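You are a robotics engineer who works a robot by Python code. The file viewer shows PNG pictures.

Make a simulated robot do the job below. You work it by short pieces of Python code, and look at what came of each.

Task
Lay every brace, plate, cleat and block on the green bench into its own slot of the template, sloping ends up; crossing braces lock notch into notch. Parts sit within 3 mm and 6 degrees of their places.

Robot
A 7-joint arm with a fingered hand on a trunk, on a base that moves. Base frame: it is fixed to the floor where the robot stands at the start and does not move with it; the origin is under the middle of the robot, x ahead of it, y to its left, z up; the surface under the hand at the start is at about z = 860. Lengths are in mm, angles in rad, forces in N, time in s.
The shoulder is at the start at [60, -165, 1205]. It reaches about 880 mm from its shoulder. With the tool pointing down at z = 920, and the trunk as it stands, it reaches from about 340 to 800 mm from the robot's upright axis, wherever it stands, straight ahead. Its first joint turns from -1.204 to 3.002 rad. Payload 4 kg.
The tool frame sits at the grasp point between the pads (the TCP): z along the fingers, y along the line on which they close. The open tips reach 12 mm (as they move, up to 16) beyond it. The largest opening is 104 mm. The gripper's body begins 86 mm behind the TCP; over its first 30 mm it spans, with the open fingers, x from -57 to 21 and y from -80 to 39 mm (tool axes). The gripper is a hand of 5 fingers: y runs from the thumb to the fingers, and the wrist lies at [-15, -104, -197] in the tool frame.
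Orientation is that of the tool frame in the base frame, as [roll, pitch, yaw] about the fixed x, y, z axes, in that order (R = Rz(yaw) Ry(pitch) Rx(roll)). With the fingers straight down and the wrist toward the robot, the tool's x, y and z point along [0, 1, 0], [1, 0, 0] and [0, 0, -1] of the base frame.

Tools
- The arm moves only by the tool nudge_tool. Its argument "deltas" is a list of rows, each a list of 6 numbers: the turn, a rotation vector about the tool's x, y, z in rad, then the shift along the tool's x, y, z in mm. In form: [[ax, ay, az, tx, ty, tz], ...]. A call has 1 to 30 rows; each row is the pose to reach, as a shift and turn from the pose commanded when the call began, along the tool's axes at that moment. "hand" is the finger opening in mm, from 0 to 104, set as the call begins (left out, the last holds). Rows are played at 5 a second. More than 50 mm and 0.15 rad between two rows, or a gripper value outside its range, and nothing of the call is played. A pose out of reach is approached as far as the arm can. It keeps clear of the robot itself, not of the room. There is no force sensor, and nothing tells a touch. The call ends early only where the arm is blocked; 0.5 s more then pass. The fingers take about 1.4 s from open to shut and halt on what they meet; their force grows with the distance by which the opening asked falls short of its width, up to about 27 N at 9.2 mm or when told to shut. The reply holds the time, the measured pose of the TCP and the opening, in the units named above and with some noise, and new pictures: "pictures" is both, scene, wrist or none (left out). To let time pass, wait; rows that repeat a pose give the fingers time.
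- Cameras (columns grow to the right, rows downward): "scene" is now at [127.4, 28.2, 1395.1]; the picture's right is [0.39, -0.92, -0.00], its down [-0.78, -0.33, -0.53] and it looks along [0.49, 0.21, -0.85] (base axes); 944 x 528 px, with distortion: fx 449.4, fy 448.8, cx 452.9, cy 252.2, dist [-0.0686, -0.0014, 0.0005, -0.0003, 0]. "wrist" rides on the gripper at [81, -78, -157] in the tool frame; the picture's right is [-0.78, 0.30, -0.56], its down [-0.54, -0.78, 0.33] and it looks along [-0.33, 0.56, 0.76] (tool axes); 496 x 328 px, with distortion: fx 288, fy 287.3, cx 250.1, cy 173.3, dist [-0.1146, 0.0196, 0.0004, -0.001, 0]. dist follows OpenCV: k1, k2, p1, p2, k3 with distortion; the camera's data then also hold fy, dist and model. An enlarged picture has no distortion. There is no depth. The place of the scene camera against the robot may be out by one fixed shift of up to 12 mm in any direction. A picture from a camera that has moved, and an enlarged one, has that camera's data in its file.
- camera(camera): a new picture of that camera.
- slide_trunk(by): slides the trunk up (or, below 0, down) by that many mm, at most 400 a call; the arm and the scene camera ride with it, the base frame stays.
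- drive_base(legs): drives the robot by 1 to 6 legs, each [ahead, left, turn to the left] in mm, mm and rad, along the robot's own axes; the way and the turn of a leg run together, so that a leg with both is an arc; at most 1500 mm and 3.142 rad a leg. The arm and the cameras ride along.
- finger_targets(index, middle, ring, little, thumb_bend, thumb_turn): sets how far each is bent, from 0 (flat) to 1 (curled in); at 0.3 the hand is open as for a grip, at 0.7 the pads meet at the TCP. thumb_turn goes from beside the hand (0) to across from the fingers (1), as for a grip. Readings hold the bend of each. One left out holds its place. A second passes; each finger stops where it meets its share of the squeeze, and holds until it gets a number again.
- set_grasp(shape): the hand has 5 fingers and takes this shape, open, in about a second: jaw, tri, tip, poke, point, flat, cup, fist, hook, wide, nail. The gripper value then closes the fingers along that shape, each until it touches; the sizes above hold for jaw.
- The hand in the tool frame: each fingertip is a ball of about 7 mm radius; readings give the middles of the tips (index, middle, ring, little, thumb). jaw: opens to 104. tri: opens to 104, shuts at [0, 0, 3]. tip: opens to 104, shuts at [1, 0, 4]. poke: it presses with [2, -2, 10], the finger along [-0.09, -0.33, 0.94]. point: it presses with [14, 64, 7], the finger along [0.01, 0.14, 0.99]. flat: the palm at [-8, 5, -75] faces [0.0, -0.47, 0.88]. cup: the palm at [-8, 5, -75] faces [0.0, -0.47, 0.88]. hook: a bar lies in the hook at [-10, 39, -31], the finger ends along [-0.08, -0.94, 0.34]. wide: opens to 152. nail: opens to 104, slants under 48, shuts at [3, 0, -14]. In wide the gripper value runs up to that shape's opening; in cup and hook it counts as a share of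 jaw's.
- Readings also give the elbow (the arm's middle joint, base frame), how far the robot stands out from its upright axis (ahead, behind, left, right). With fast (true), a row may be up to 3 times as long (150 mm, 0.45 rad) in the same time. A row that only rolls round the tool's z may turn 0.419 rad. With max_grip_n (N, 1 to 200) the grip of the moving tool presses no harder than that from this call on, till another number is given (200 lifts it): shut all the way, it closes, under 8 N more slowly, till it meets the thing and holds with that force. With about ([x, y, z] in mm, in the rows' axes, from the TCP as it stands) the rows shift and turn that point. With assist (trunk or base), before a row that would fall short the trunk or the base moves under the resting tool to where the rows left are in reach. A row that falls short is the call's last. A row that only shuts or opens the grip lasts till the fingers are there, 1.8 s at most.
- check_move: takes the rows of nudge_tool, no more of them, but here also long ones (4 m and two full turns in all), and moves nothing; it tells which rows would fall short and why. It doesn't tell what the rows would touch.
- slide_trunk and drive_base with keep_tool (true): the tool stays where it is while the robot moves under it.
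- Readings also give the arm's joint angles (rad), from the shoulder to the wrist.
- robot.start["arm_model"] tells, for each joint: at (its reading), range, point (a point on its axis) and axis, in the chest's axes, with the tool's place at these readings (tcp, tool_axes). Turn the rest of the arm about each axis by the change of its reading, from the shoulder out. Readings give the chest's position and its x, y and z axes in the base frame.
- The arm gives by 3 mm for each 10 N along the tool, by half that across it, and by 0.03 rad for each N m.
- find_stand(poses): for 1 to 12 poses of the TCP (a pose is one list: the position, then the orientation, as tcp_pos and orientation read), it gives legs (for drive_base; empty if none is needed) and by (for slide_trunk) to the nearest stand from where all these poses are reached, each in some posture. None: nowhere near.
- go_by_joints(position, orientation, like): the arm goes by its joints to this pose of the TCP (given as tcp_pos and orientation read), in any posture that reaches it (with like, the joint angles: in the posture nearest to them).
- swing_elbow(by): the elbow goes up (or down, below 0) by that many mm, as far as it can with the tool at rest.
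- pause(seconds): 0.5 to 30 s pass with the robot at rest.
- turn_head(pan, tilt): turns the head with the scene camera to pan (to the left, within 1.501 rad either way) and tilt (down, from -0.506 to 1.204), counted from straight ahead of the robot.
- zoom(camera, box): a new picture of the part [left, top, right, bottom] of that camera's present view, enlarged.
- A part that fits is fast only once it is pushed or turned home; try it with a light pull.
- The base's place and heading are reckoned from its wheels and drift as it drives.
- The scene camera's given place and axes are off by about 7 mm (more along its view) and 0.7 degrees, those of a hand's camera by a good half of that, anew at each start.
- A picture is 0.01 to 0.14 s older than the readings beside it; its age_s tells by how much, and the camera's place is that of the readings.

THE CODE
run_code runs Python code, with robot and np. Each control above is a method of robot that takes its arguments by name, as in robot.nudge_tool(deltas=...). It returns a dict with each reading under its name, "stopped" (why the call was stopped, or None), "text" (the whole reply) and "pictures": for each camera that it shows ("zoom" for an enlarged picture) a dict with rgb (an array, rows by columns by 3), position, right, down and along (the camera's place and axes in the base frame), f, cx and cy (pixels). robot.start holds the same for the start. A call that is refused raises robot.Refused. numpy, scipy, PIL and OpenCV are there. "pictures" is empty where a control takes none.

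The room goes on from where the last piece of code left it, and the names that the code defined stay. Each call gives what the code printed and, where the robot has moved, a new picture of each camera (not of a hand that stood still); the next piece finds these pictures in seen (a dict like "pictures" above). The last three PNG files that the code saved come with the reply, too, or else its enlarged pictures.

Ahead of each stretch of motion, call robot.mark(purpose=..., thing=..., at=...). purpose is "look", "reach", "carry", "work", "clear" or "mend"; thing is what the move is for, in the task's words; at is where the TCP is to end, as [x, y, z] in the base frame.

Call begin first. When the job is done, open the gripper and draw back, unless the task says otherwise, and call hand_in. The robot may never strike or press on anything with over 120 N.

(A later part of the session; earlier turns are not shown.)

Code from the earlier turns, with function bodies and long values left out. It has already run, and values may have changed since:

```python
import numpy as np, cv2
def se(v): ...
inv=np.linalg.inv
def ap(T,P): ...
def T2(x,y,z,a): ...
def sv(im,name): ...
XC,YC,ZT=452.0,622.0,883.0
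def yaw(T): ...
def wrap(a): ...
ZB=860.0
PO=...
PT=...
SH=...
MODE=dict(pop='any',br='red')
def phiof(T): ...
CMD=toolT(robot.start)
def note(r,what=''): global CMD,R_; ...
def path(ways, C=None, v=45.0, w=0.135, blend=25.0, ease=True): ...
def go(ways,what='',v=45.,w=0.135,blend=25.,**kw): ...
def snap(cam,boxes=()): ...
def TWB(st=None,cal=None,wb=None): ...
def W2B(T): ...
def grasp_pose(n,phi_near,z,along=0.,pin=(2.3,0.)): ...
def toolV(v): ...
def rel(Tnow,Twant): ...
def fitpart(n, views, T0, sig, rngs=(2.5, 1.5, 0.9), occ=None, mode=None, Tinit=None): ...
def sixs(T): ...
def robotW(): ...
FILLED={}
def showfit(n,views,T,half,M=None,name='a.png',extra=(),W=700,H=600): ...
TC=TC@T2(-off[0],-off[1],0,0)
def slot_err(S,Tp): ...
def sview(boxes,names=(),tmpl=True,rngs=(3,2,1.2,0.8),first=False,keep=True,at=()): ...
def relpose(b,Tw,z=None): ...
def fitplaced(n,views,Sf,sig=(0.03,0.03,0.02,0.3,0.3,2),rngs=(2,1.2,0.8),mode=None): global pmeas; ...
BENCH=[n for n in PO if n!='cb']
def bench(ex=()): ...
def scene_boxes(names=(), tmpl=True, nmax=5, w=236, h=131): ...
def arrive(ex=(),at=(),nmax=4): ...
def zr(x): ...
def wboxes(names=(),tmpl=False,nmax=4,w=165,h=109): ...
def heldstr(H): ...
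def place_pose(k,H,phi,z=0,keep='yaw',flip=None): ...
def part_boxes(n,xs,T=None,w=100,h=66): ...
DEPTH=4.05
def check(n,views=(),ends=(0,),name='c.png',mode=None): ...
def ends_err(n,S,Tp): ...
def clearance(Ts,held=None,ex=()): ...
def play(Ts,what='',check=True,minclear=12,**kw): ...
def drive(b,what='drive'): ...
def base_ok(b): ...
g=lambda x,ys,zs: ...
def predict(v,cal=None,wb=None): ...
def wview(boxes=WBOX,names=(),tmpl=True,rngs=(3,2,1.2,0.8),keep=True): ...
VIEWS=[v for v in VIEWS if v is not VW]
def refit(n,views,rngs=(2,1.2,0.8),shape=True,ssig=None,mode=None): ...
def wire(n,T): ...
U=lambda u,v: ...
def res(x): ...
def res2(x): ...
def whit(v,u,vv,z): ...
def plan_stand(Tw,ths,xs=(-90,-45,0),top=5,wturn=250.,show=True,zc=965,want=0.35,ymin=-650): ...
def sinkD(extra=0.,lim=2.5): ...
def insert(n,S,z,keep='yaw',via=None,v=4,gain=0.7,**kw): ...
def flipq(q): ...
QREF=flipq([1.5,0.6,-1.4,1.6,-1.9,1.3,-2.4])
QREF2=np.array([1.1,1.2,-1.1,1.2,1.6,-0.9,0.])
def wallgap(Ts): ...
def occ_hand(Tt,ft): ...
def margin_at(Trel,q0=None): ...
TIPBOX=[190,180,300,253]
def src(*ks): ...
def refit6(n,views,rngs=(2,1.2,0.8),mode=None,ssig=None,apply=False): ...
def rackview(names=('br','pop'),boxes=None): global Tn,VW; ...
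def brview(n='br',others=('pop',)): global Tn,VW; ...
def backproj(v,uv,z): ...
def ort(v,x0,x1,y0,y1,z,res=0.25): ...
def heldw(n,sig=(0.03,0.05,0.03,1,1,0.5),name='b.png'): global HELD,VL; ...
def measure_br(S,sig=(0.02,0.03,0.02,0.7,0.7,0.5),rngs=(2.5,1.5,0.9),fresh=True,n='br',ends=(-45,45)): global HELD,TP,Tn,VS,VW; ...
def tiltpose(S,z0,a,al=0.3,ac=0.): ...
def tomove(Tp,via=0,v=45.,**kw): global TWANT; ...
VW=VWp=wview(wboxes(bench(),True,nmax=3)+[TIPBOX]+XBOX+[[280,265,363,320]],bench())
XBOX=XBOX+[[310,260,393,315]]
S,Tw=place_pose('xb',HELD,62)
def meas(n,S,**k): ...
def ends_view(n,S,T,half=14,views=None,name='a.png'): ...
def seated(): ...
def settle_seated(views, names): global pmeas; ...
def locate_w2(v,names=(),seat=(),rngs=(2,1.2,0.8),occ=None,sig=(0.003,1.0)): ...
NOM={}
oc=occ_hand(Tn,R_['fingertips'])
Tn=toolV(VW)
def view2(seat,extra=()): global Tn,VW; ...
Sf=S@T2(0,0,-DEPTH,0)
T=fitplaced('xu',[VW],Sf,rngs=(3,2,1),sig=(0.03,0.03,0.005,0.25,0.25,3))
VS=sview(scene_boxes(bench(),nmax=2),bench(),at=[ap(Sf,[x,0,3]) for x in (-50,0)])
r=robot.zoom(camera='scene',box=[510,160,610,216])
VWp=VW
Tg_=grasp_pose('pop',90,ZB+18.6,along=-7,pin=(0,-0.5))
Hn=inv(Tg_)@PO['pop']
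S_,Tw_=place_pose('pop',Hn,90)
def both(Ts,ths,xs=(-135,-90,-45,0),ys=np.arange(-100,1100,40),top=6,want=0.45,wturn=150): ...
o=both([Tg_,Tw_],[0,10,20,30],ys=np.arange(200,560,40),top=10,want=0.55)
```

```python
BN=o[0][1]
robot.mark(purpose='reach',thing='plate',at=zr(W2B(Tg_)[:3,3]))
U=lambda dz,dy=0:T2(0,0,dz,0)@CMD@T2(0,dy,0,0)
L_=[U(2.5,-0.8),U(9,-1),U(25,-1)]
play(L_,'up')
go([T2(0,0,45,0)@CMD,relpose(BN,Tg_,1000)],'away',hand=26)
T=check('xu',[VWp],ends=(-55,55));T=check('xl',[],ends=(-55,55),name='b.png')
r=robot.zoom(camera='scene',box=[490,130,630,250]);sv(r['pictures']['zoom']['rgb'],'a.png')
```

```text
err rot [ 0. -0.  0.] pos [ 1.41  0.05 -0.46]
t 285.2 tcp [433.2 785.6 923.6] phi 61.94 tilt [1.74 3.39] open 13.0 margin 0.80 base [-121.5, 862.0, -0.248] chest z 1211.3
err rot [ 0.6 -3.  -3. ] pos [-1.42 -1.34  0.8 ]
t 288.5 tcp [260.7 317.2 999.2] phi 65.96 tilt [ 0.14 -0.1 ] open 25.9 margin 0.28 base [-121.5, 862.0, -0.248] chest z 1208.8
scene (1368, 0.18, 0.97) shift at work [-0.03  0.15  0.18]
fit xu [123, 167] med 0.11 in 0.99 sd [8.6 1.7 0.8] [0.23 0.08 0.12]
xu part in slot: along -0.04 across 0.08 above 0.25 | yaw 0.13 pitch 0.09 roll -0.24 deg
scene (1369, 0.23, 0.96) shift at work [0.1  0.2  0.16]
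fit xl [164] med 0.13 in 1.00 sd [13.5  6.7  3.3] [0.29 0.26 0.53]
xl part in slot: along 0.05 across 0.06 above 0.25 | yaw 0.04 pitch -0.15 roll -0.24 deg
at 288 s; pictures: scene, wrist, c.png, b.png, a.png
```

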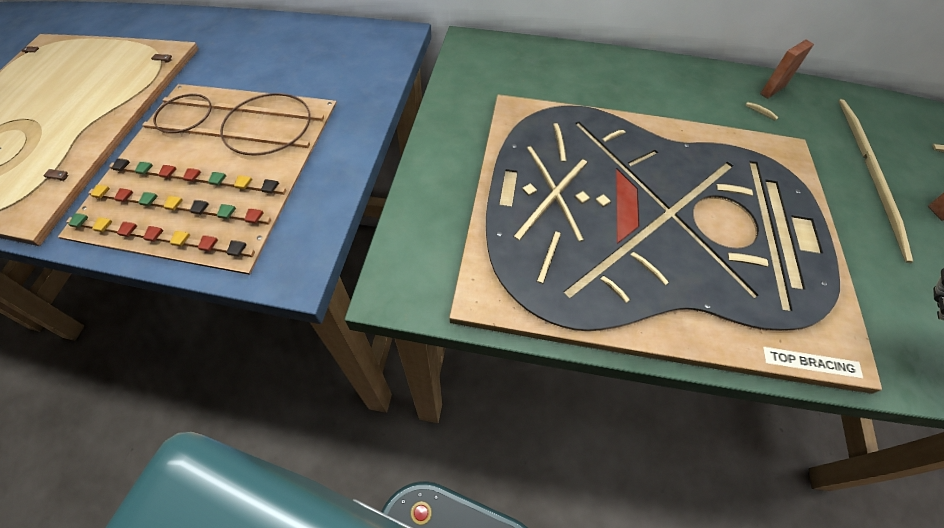

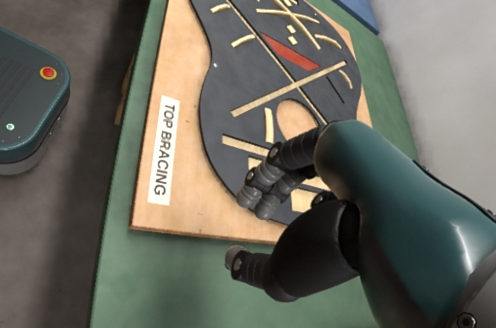

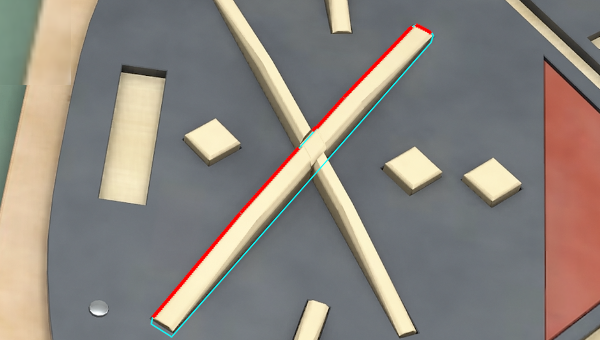

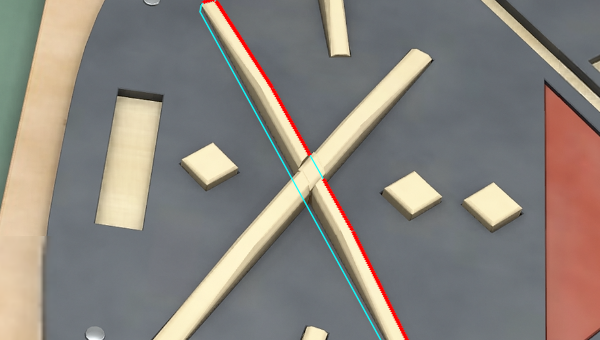

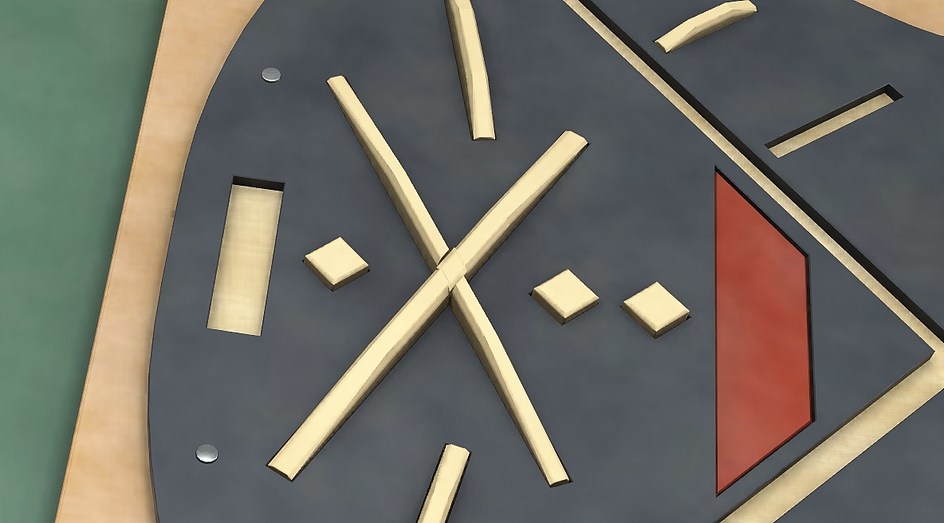

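```python
XBOX=[]
drive(BN);VS=arrive()
VW=wview([[80,145,245,254],[100,210,265,319]]+wboxes(bench(),nmax=3),bench(),tmpl=False);Tn=toolV(VW)
oc=occ_hand(Tn,R_['fingertips'])
Tp=fitpart('pop',[VW],PO['pop'],(0.002,0.002,0.02,2,2,0.1),occ=oc,rngs=(3,1.5,0.9));print('pop',sixs(inv(PO['pop'])@Tp))
showfit('pop',[VW],Tp,110,fitpart.M,W=900,H=600,name='b.png')
print(sixs(inv(Tg_)@Tn),R_['fingertips'],clearance([Tg_]))
```

```text
t 292.8 tcp [543.8   1.2 999.8] phi 88.36 tilt [ 0.05 -0.21] open 25.9 margin 0.28 base [-24.3, 353.4, 0.148] chest z 1207.7
want [  0.   360.     0.17] odo [ -6.06 368.25   0.19]
coarse [  1.  -9. -10.] 12492
scene (1550, 0.15, 0.96) shift at work [-0.37  0.09  0.01]
wrist (334, 0.34, 0.97) vs predicted [-0.9  0.6  0.8] [-0.03  0.35 -0.54] sd [0.19 0.23 0.35]
fit pop [147] med 0.18 in 1.00 sd [2.  1.5 0.7] [0.06 0.04 0.09]
pop rot(deg) [ 0.   -0.05  0.13] pos [-0.1   0.85  0.04]
rot(deg) [ 0.1  -0.14 -0.09] pos [  -0.06    6.58 -119.9 ] [[8.8, 19.7, 3.5], [-8.1, 20.0, 3.3], [-25.1, -6.7, -55.6], [-36.6, -8.4, -62.6], [-0.5, -21.2, 2.8]] {'neck': 5, 'tail': 360}
at 293 s; pictures: scene, wrist, b.png
```

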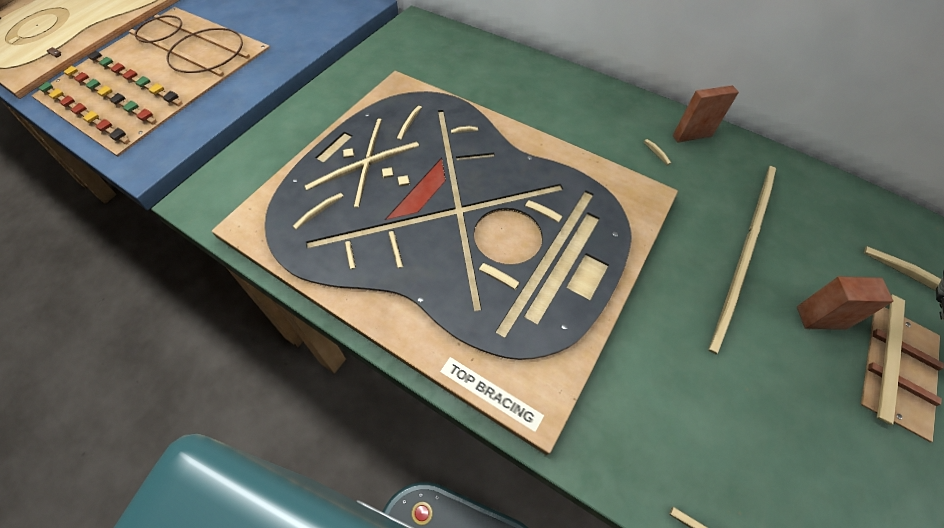

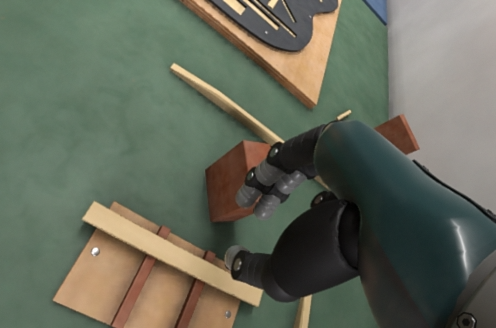

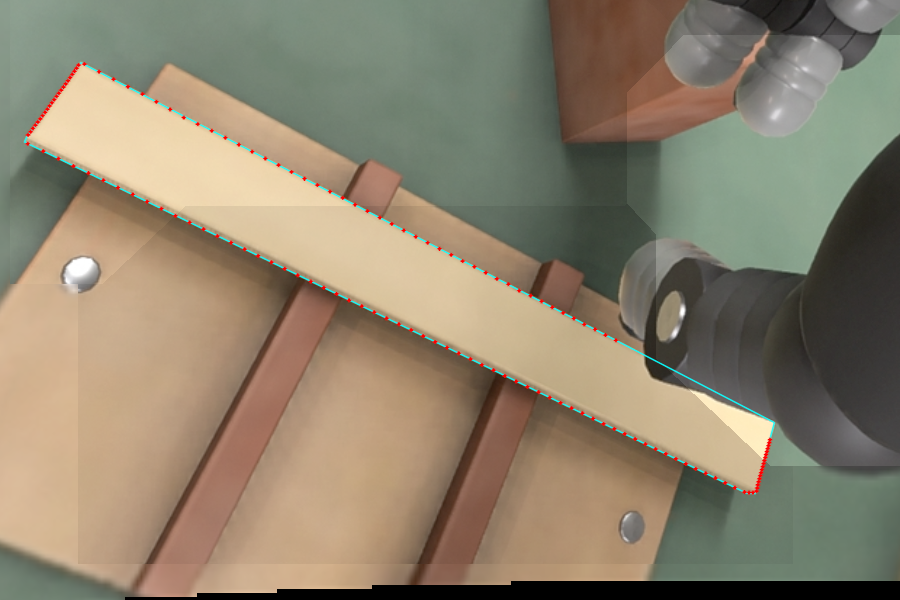

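```python
PO['pop']=Tp
Tg_=grasp_pose('pop',90,ZB+18.6,along=-7.5,pin=(0,0))@T2(0,-1.0,0,0)@se([-0.03,0,0,0,0,0]);print(Tg_[:3,3],ap(Tg_,[[0,0,-50],[0,20,3.5],[0,-21,2.8]]))
go([rel(Tn,Tg_@T2(0,-2,-85,0)),rel(Tn,Tg_@T2(0,-1,-30,0)),rel(Tn,Tg_@T2(0,0,-11,0))],'down pop',v=40,blend=15,minclear=0)
VS=sview(scene_boxes(bench(),nmax=2),bench(),at=[[570,30,900]])
Tb=brview('pop',());print('tool vs target',sixs(inv(Tg_)@Tn))
Tp=fitpart('neck',[VW,VS],PO['neck'],(0.002,0.002,0.02,2,2,0.1),occ=occ_hand(Tn,R_['fingertips']),rngs=(2,1.2,0.8));print('neck',sixs(inv(PO['neck'])@Tp))
showfit('pop',[VW,VS],Tb,110,W=700,H=500,name='a.png')
```

```text
[569.98  20.52 876.78] [[569.98  19.02 926.76]
 [569.94  40.61 873.88]
 [570.02  -0.39 873.35]]
err rot [ 1.6  2.6 -2.4] pos [-0.01  1.52  1.05]
t 294.1 tcp [542.8  -5.  889.9] phi 88.53 tilt [-0.19  1.53] open 25.9 margin 0.42 base [-24.3, 353.2, 0.148] chest z 1207.7
scene (1540, 0.25, 0.94) shift at work [ 0.07 -0.02 -0.01]
wrist (378, 0.7, 0.86) vs predicted [-1.2  2.6  1.9] [-0.11 -0.19  0.89] sd [0.16 0.36 0.25]
fit pop [110] med 0.31 in 0.89 sd [2.  1.8 1.4] [0.06 0.08 0.1 ]
pop moved rot(deg) [-0.01  0.12 -0.01] pos [-0.12  0.31 -0.07] | in tool pos [-7.68 -0.11 15.3 ] yaw 0.03 pitch 0.04 roll 1.78 [8.8, 19.7, 3.5] [-8.1, 20.0, 3.3] [-0.5, -21.2, 2.8]
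tool vs target rot(deg) [-0.05  0.11 -0.02] pos [ 0.27  1.24 -9.74]
fit neck [158, 280] med 0.41 in 0.93 sd [1.2 1.4 1.5] [0.06 0.04 0.03]
neck rot(deg) [-0.13 -0.06 -0.12] pos [ 0.07 -0.07  0.05]
at 294 s; pictures: scene, wrist, a.png
```

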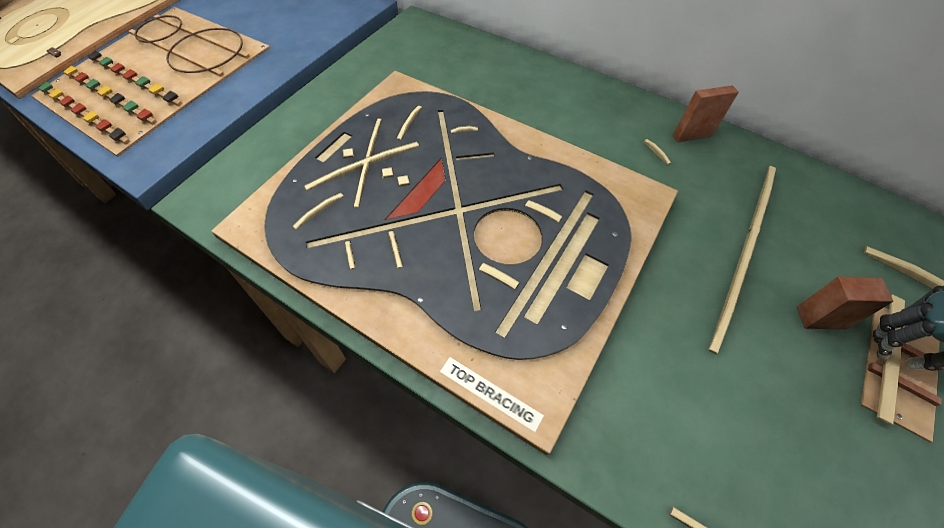

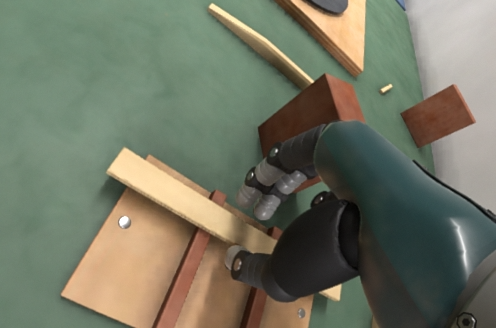

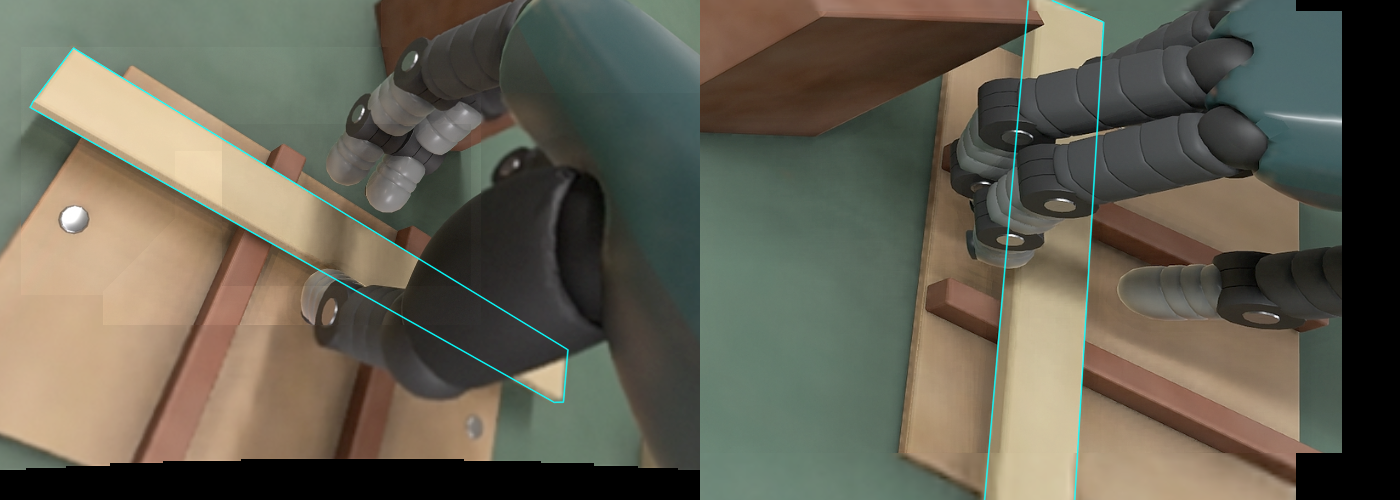

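```python
def ballsegs(v,Tt,r=7.,idx=(0,1,4)):
    out=[]
    for i in idx:
        c=ap(Tt,R_['fingertips'][i]);d=c-v.T[:3,3];d/=np.linalg.norm(d);a=np.cross(d,[0,0,1.]);a/=np.linalg.norm(a);b=np.cross(d,a)
        P=[c+r*(np.cos(t)*a+np.sin(t)*b) for t in np.linspace(0,2*np.pi,25)];out+=list(zip(P,P[1:]))
    return out
ims=[]
for v in (VW,VS):
    ims.append(np.asarray(v.crop(ap(Tn,[0,0,3]),36,W=800,H=560,segs=[(ballsegs(v,Tn),(0,255,0))])))
sv(np.concatenate(ims,1).astype(np.uint8),'a.png')
```

```text
at 294 s; pictures: a.png
```

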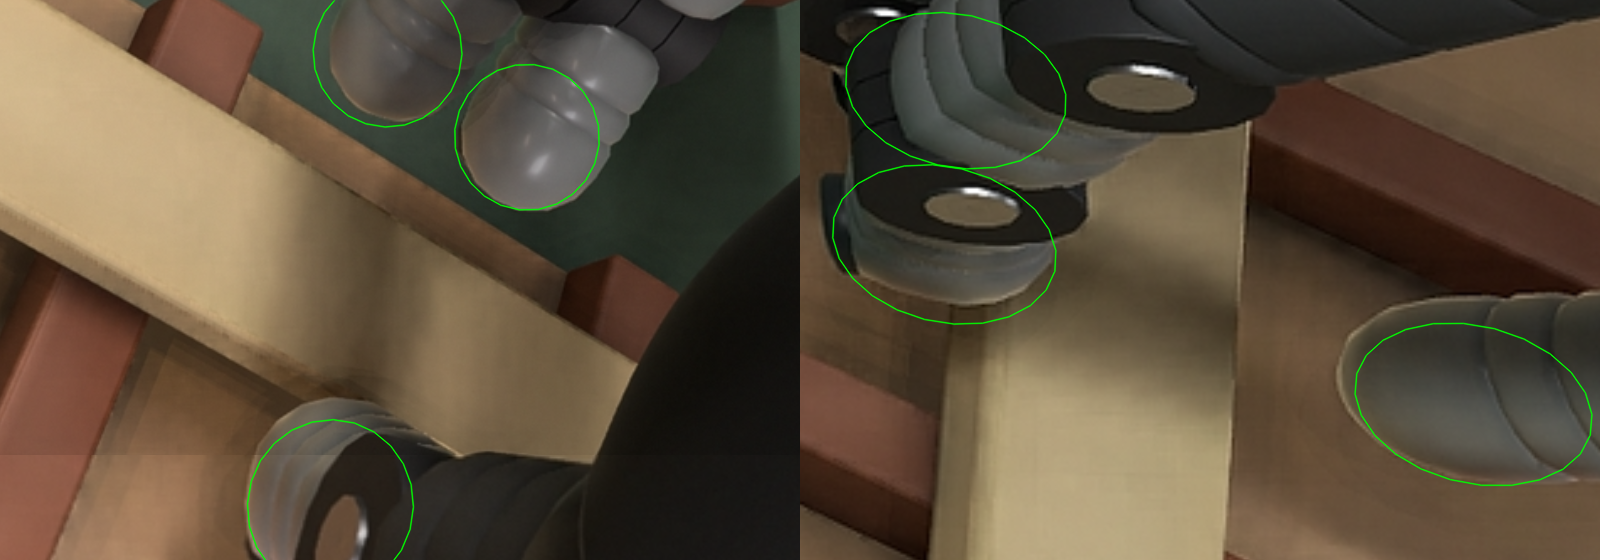

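```python
PO['pop']=PO['pop']@T2(0,0.15,0,0)
go([rel(Tn,Tg_@T2(0,0,-5,0)),rel(Tn,Tg_@T2(0,0,0.2,0))],'down pop',v=7,blend=3,minclear=0)
Tb=brview('pop',());print('tool vs target',sixs(inv(Tg_)@Tn))
H_=inv(Tn)@Tb
for i in (0,1,4): print(i,ap(inv(H_),R_['fingertips'][i]))
showfit('pop',[VW],Tb,110,fitpart.M,W=700,H=500,name='a.png')
```

```text
err rot [-0.9  1.9 -0.3] pos [-1.01 -1.16 -1.1 ]
t 295.0 tcp [544.   -7.2 881. ] phi 88.53 tilt [-0.19  1.53] open 25.9 margin 0.43 base [-24.3, 353.2, 0.148] chest z 1207.7
wrist (363, 0.6, 0.92) vs predicted [-0.9  1.3  3. ] [1.21 0.53 1.26] sd [0.17 0.37 0.21]
fit pop [108] med 0.25 in 0.94 sd [2.  1.8 1.4] [0.05 0.08 0.1 ]
pop moved rot(deg) [-0.01  0.15 -0.07] pos [-0.16 -0.04 -0.09] | in tool pos [-7.54  1.24  5.06] yaw 0.04 pitch 0.06 roll 1.80 [8.8, 19.7, 3.5] [-8.1, 20.0, 3.3] [-0.5, -21.2, 2.8]
tool vs target rot(deg) [-0.07  0.16  0.04] pos [ 0.19 -0.3   0.51]
0 [-16.36  18.39   2.16]
1 [ 0.54 18.7   2.35]
4 [ -7.03 -22.5    1.57]
at 295 s; pictures: scene, wrist, a.png
```

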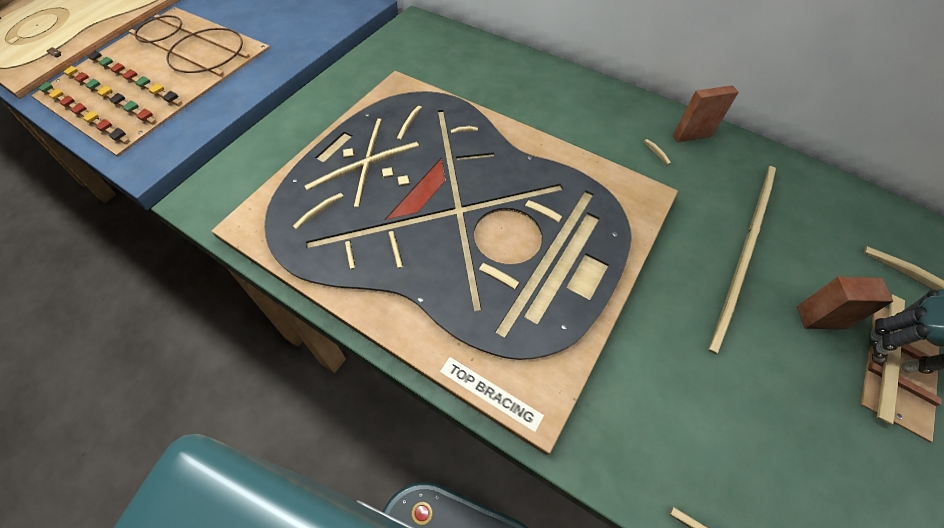

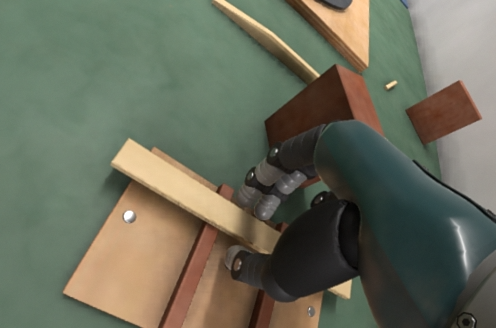

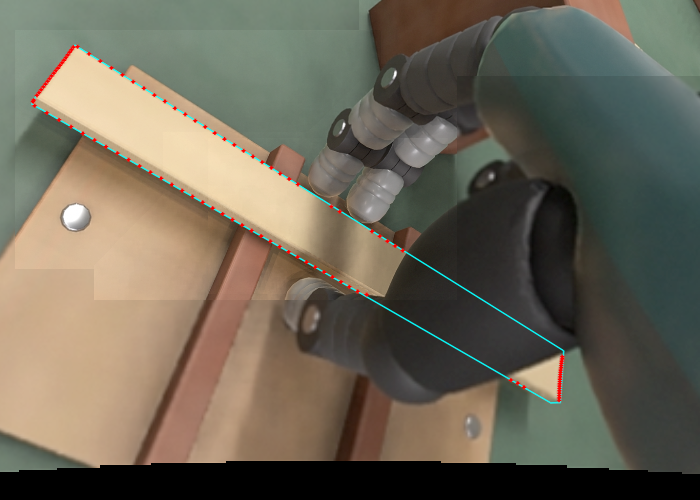

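```python
PO['pop']=Tb;n='pop';XBOX=part_boxes(n,[50,95],inv(Tn)@PO[n],w=110,h=73)+[[290,255,373,310]]
play([CMD@T2(0,0.5,0.2,0)]*4,'shut pop',hand=0,max_grip_n=4,minclear=0)
Tb=brview('pop',());HELD=HELD0=inv(Tn)@Tb;PO['pop']=Tb
for i in (0,1,4): print(i,ap(inv(HELD),R_['fingertips'][i]))
S,Tw=place_pose('pop',HELD,90)
gap=R_['fingertips'][0][1]-R_['fingertips'][4][1];print(gap)
if 26<gap<35:
    HOLDING=LASTP='pop'
    robot.mark(purpose='carry',thing='plate',at=zr(W2B(Tw)[:3,3]))
    play([CMD@T2(0,0,-z,0) for z in (3,9,17,26)],'lift pop',minclear=0)
    heldw('pop')
```

```text
err rot [-0. -0. -0.] pos [-0.1  -0.59 -0.3 ]
t 296.5 tcp [544.1  -7.3 881.1] phi 88.53 tilt [-0.19  1.53] open 15.4 margin 0.43 base [-24.3, 353.2, 0.148] chest z 1207.7
wrist (369, 0.56, 0.88) vs predicted [-0.8  0.9  3.3] [1.15 0.78 1.41] sd [0.16 0.39 0.22]
fit pop [109] med 0.44 in 0.99 sd [2.  1.6 1.4] [0.06 0.09 0.09]
pop moved rot(deg) [-0.02  0.17 -2.99] pos [ 0.01 -1.46 -0.12] | in tool pos [-7.32 -0.45  5.11] yaw 3.02 pitch -0.15 roll 1.79 [8.2, 15.3, 3.6] [-8.2, 14.1, 4.4] [1.4, -16.1, 3.3]
0 [-16.33  14.85   1.96]
1 [ 0.11 14.54  1.17]
4 [ -7.89 -16.14   1.29]
31.400000000000002
err rot [-0. -1. -0.] pos [ 0.37 -0.35  1.38]
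t 297.8 tcp [543.8  -8.3 905.7] phi 88.53 tilt [-0.13  1.53] open 15.6 margin 0.39 base [-24.3, 353.2, 0.148] chest z 1207.7
fit pop [111] med 0.17 in 0.99 sd [8.6 3.5 2. ] [0.06 0.18 0.3 ]
held pos [-7.21 -0.3   5.43] yaw 3.07 pitch -1.20 roll 2.08 [9.4, 15.5, 3.5] [-8.2, 14.1, 4.4] [1.4, -16.1, 3.3]
at 298 s; pictures: scene, wrist, b.png
```

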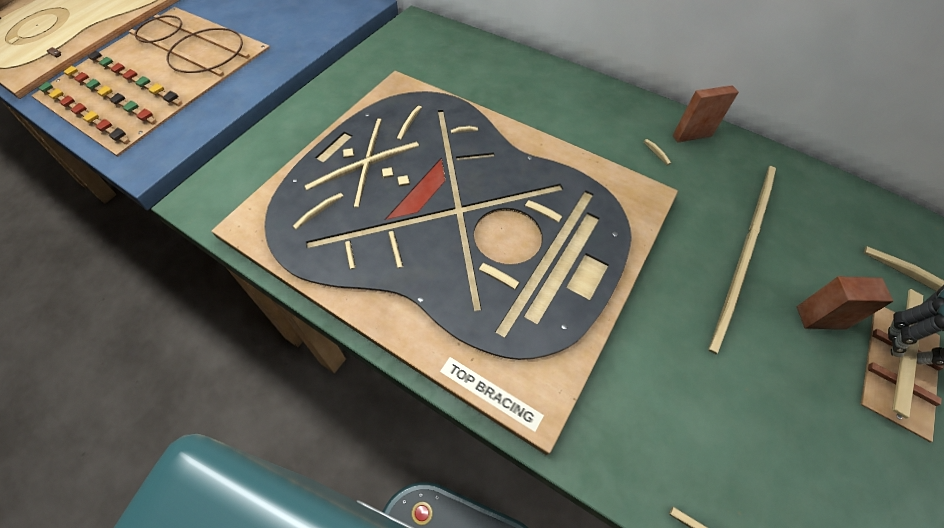

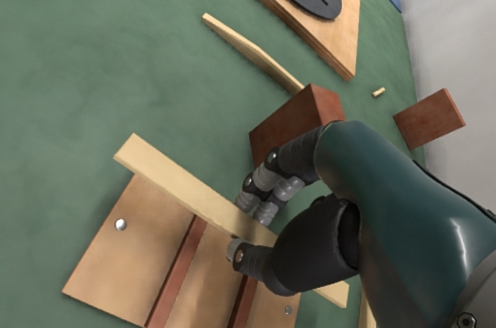

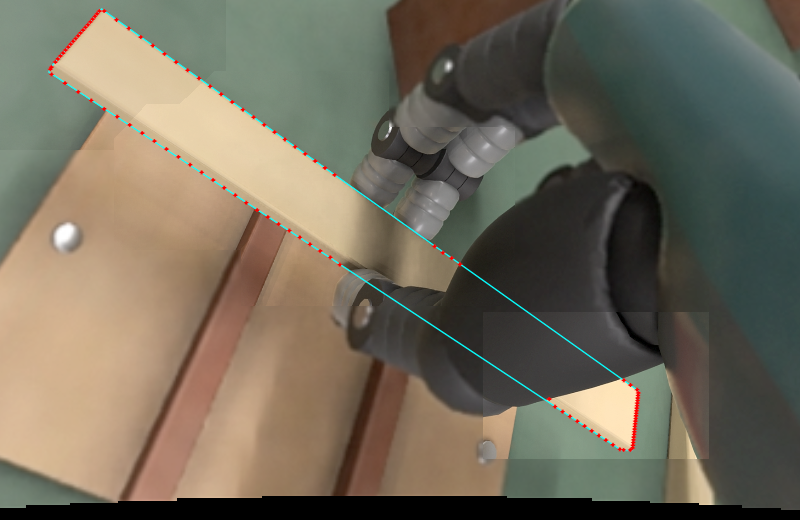

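```python
BENCH.remove('pop');S,Tw=place_pose('pop',HELD,90);print(np.degrees(yaw(S)))
sg=1 if S[0,0]>0 else -1
Tn=toolV(VL);AP=-5.2*sg
Th=tiltpose(S,30,AP,al=0)@inv(HELD)
T1=T2(0,0,82,0)@Tn;T2_=T2(0,-140,55,0)@Th;T2_[2,3]=985;T3=T2(0,0,22,0)@Th
Ts=path([rel(Tn,T) for T in (T1,T2_,T3,Th)])
print([clearance([TWB()@T],'pop')['neck'] for T in Ts])
play(Ts,'carry pop',minclear=0)
def measure_pl(n,S,sig=(0.02,0.03,0.03,0.7,0.7,0.7),rngs=(3,1.5,0.9,0.6),ends=(-55,55)):
    global VW,VS,Tn,HELD,TP
    Tp=predict(snap('wrist'))@inv(TC)@HELD
    VS=sview(scene_boxes(bench(),nmax=3),bench(),at=[ap(Tp,[x,0,3]) for x in ends])
    VW=wview(wboxes(bench(),True,nmax=4)+[TIPBOX]+XBOX,bench());Tn=toolV(VW);vs=[VW,VS]
    TP=fitpart(n,vs,Tn@HELD,sig,occ=occ_hand(Tn,R_['fingertips']),rngs=rngs);HELD=inv(Tn)@TP
    print('held',heldstr(HELD));print(slot_err(S,TP));E=ends_err(n,S,TP)
    showfit(n,vs,TP,SH[PT[n]][1][0]*0.62,fitpart.M,W=750,H=520,name='c.png')
    print('tips above template',[round(float(ap(Tn,R_['fingertips'][i])[2]-7-ZT),1) for i in (0,1,4)]);return E
E=measure_pl('pop',S)
```

```text
0.0
[12, 44, 48, 36, 36, 42, 64, 89, 123, 156, 185, 198, 209, 203]
err rot [-3.8 -1.8  4.5] pos [-0.79  0.17 -2.68]
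t 301.0 tcp [437.7 433.2 921.9] phi 91.33 tilt [6.25 2.05] open 12.4 margin 0.55 base [-24.3, 353.2, 0.148] chest z 1206.0
scene (1136, 0.2, 0.95) shift at work [0.11 0.01 0.01]
wrist (487, 0.38, 0.98) vs predicted [-0.8  1.5  0.8] [-0.52 -1.37 -0.27] sd [0.06 0.04 0.09]
fit pop [70, 83] med 0.41 in 0.86 sd [9.  0.9 0.6] [0.06 0.05 0.11]
held pos [-8.06 -0.    4.75] yaw 2.16 pitch -0.50 roll 0.66
part in slot: along 1.82 across -1.51 above 30.56 | yaw 0.80 pitch -5.80 roll 1.63 deg
   ends across -2.75 -0.27  above 20.46 40.67  along 1.82
tips above template [23.4, 24.4, 22.6]
at 301 s; pictures: scene, wrist, c.png
```

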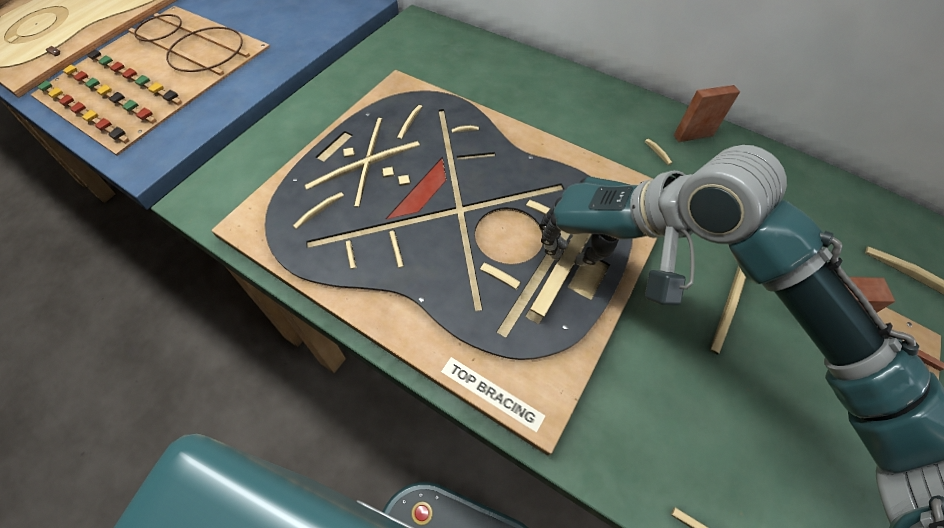

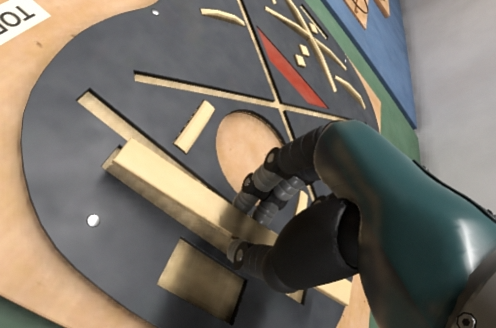

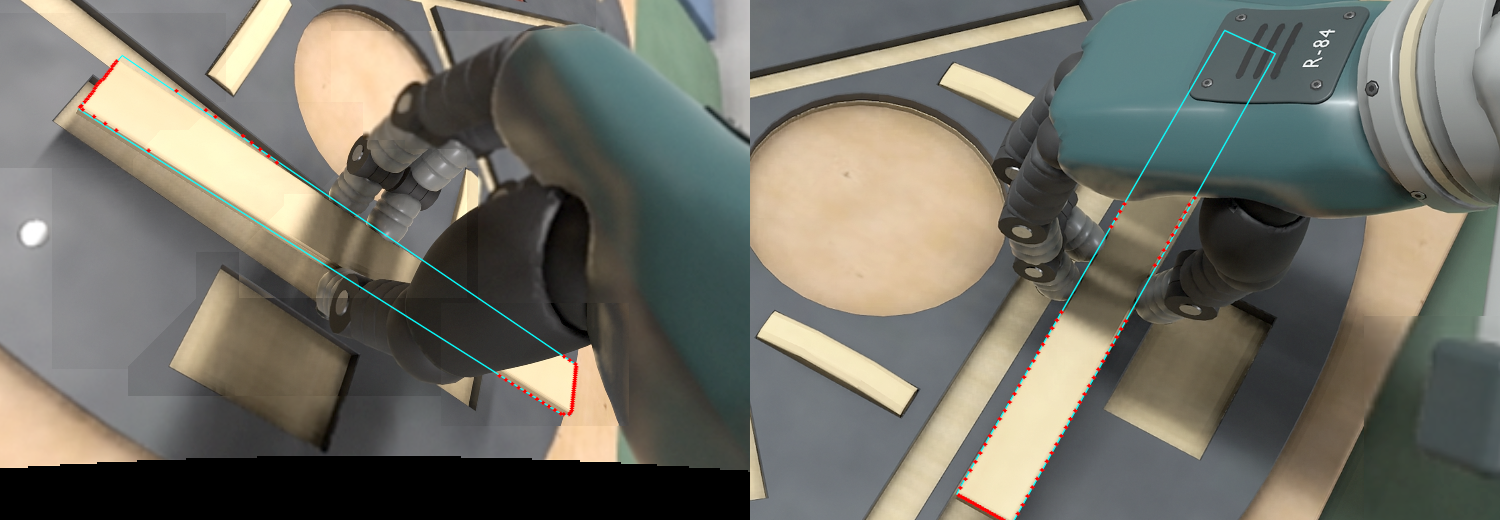

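```python
SH['poptop']=['box',np.array([199.3,18.75,0.02])];PT['poptop']='poptop';MODE['poptop']='any';PO['poptop']=PO['pop'].copy();ZP=T2(0,0,4.1,0)
def fit_top(vs,T0,sig=(0.02,0.03,0.03,0.7,0.7,0.7),rngs=(1.5,0.9,0.6)):
    T=fitpart('poptop',vs,T0@ZP,sig,occ=occ_hand(Tn,R_['fingertips']),rngs=rngs)
    showfit('poptop',vs,T,125,fitpart.M,W=750,H=560,name='c.png');return T@inv(ZP)
T=fit_top([VW,VS],TP,rngs=(2.5,1.5,0.9,0.6));print(heldstr(inv(Tn)@T));print(slot_err(S,T));ends_err('pop',S,T)
ims=[np.asarray(v.crop(ap(T,[x,0,3]),16,W=500,H=400,segs=[(wire('pop',T),(0,255,255))])) for v,x in ((VW,-95),(VW,95),(VS,-95))]
sv(np.concatenate(ims,1).astype(np.uint8),'a.png')
```

```text
fit poptop [104, 81] med 0.66 in 0.90 sd [6.5 0.7 0.6] [0.05 0.05 0.08]
pos [-7.68  0.02  6.06] yaw 2.22 pitch 0.59 roll 0.39
part in slot: along 1.57 across -1.46 above 29.23 | yaw 0.73 pitch -6.88 roll 1.96 deg
   ends across -2.52 -0.39  above 17.26 41.19  along 1.57
at 301 s; pictures: c.png, a.png
```

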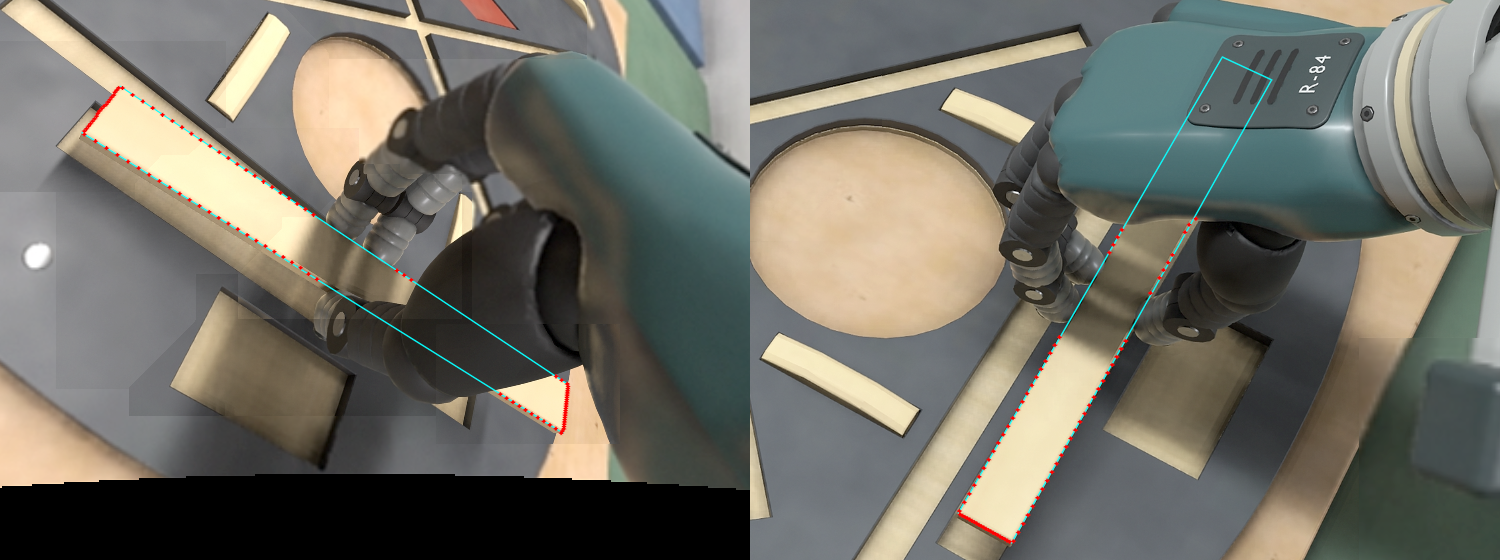

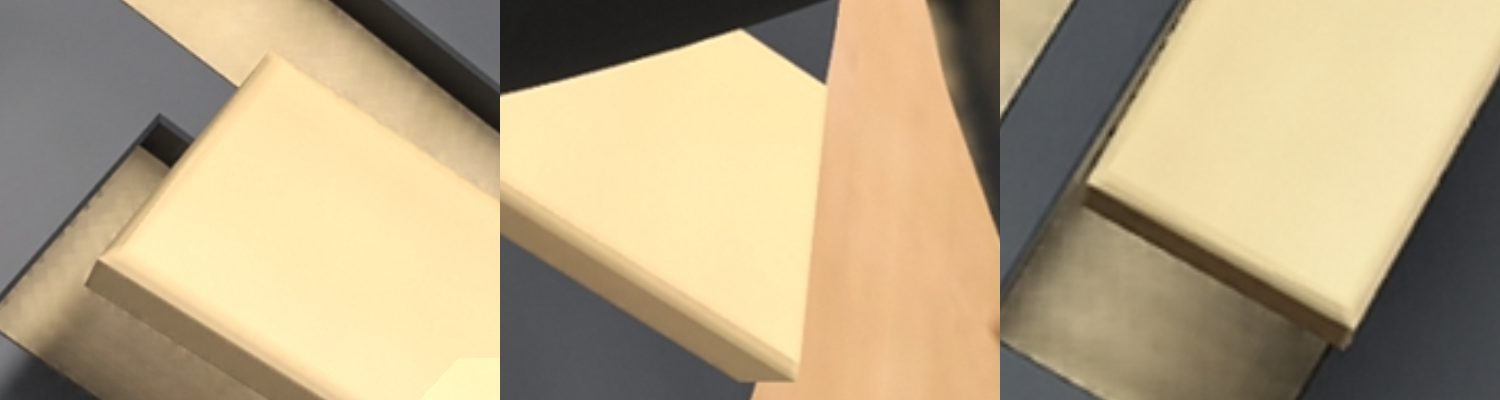

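```python
SH['poptop'][1]=np.array([199.55,18.95,0.02])
TP=fit_top([VW,VS],T,rngs=(1.2,0.8,0.6));HELD=inv(Tn)@TP;print(heldstr(HELD));print(slot_err(S,TP));ends_err('pop',S,TP)
def measure_pop(rngs=(2,1.2,0.8,0.6)):
    global VW,VS,Tn,HELD,TP
    Tp=predict(snap('wrist'))@inv(TC)@HELD
    VS=sview(scene_boxes(bench(),nmax=3),bench(),at=[ap(Tp,[x,0,3]) for x in (-70,0)])
    VW=wview(wboxes(bench(),True,nmax=4)+[TIPBOX]+XBOX,bench());Tn=toolV(VW)
    TP=fit_top([VW,VS],Tn@HELD,rngs=rngs);HELD=inv(Tn)@TP
    print('held',heldstr(HELD));print(slot_err(S,TP));E=ends_err('pop',S,TP)
    print('tips above template',[round(float(ap(Tn,R_['fingertips'][i])[2]-7-ZT),1) for i in (0,1,4)]);return E
tomove(tiltpose(S,12.5,-5.3,al=0.1),via=8,v=12)
E=measure_pop()
```

```text
fit poptop [105, 83] med 0.37 in 0.87 sd [6.1 0.7 0.5] [0.05 0.04 0.08]
pos [-7.78  0.    6.14] yaw 2.18 pitch 0.50 roll 1.07
part in slot: along 1.69 across -1.47 above 29.16 | yaw 0.73 pitch -6.81 roll 1.27 deg
   ends across -2.60 -0.33  above 17.32 41.00  along 1.69
err rot [ 1.3 -0.3 -1.8] pos [-0.35 -0.12  0.9 ]
t 301.9 tcp [436.7 434.8 904.6] phi 90.60 tilt [4.74 0.71] open 12.4 margin 0.57 base [-24.3, 353.2, 0.148] chest z 1206.0
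scene (1115, 0.18, 0.97) shift at work [ 0.08 -0.02 -0.03]
wrist (489, 0.33, 0.97) vs predicted [-0.5  1.8  1.9] [-0.64 -0.42  0.83] sd [0.05 0.04 0.08]
fit poptop [106, 85] med 0.31 in 0.85 sd [6.2 0.7 0.5] [0.06 0.04 0.08]
held pos [-7.46 -0.13  5.86] yaw 2.22 pitch 0.52 roll 1.08
part in slot: along -0.42 across 0.10 above 12.66 | yaw -0.01 pitch -5.48 roll -0.09 deg
   ends across 0.12 0.09  above 3.13 22.19  along -0.42
tips above template [6.8, 7.4, 6.4]
at 302 s; pictures: scene, wrist, c.png
```

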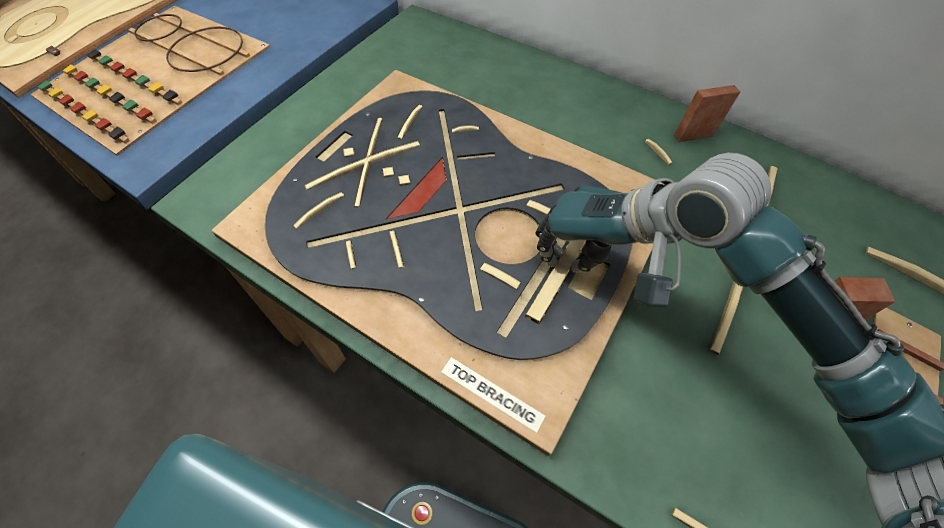

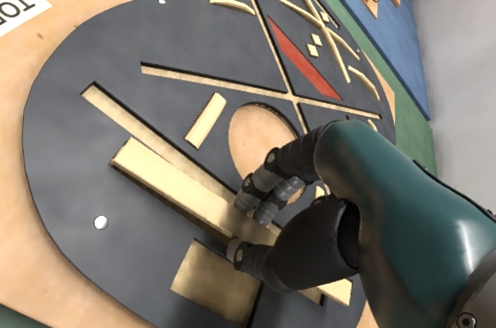

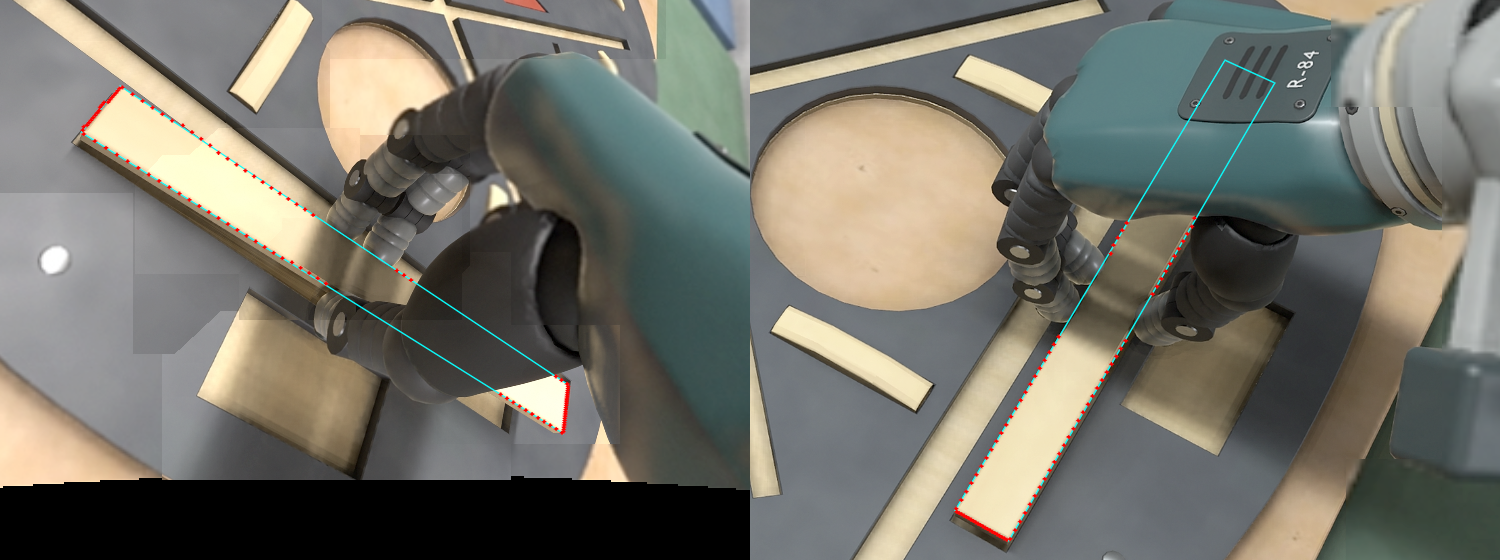

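```python
tomove(tiltpose(S,6.7,-5.4,al=-0.15,ac=0.05),via=3,v=4)
E=measure_pop();ends_view('pop',S,TP,half=18)
```

```text
err rot [ 1.6 -1.3  0.1] pos [ 1.23  0.9  -0.24]
t 302.7 tcp [435.7 435.6 898.8] phi 90.60 tilt [4.74 0.71] open 13.1 margin 0.58 base [-24.3, 353.2, 0.148] chest z 1206.0
scene (1117, 0.18, 0.98) shift at work [ 0.06 -0.03  0.01]
wrist (479, 0.35, 0.97) vs predicted [-0.2  0.7 -0.9] [-1.22 -0.7   0.48] sd [0.04 0.04 0.07]
fit poptop [76, 86] med 0.55 in 0.86 sd [9.9 0.9 0.9] [0.04 0.05 0.1 ]
held pos [-7.56 -0.29  3.65] yaw 2.88 pitch 0.23 roll 0.40
part in slot: along -0.47 across 0.20 above 9.23 | yaw -0.61 pitch -5.15 roll 0.65 deg
   ends across 1.32 -0.91  above 0.28 18.17  along -0.47
tips above template [1.1, 1.7, 1.7]
at 303 s; pictures: scene, wrist, c.png, a.png
```

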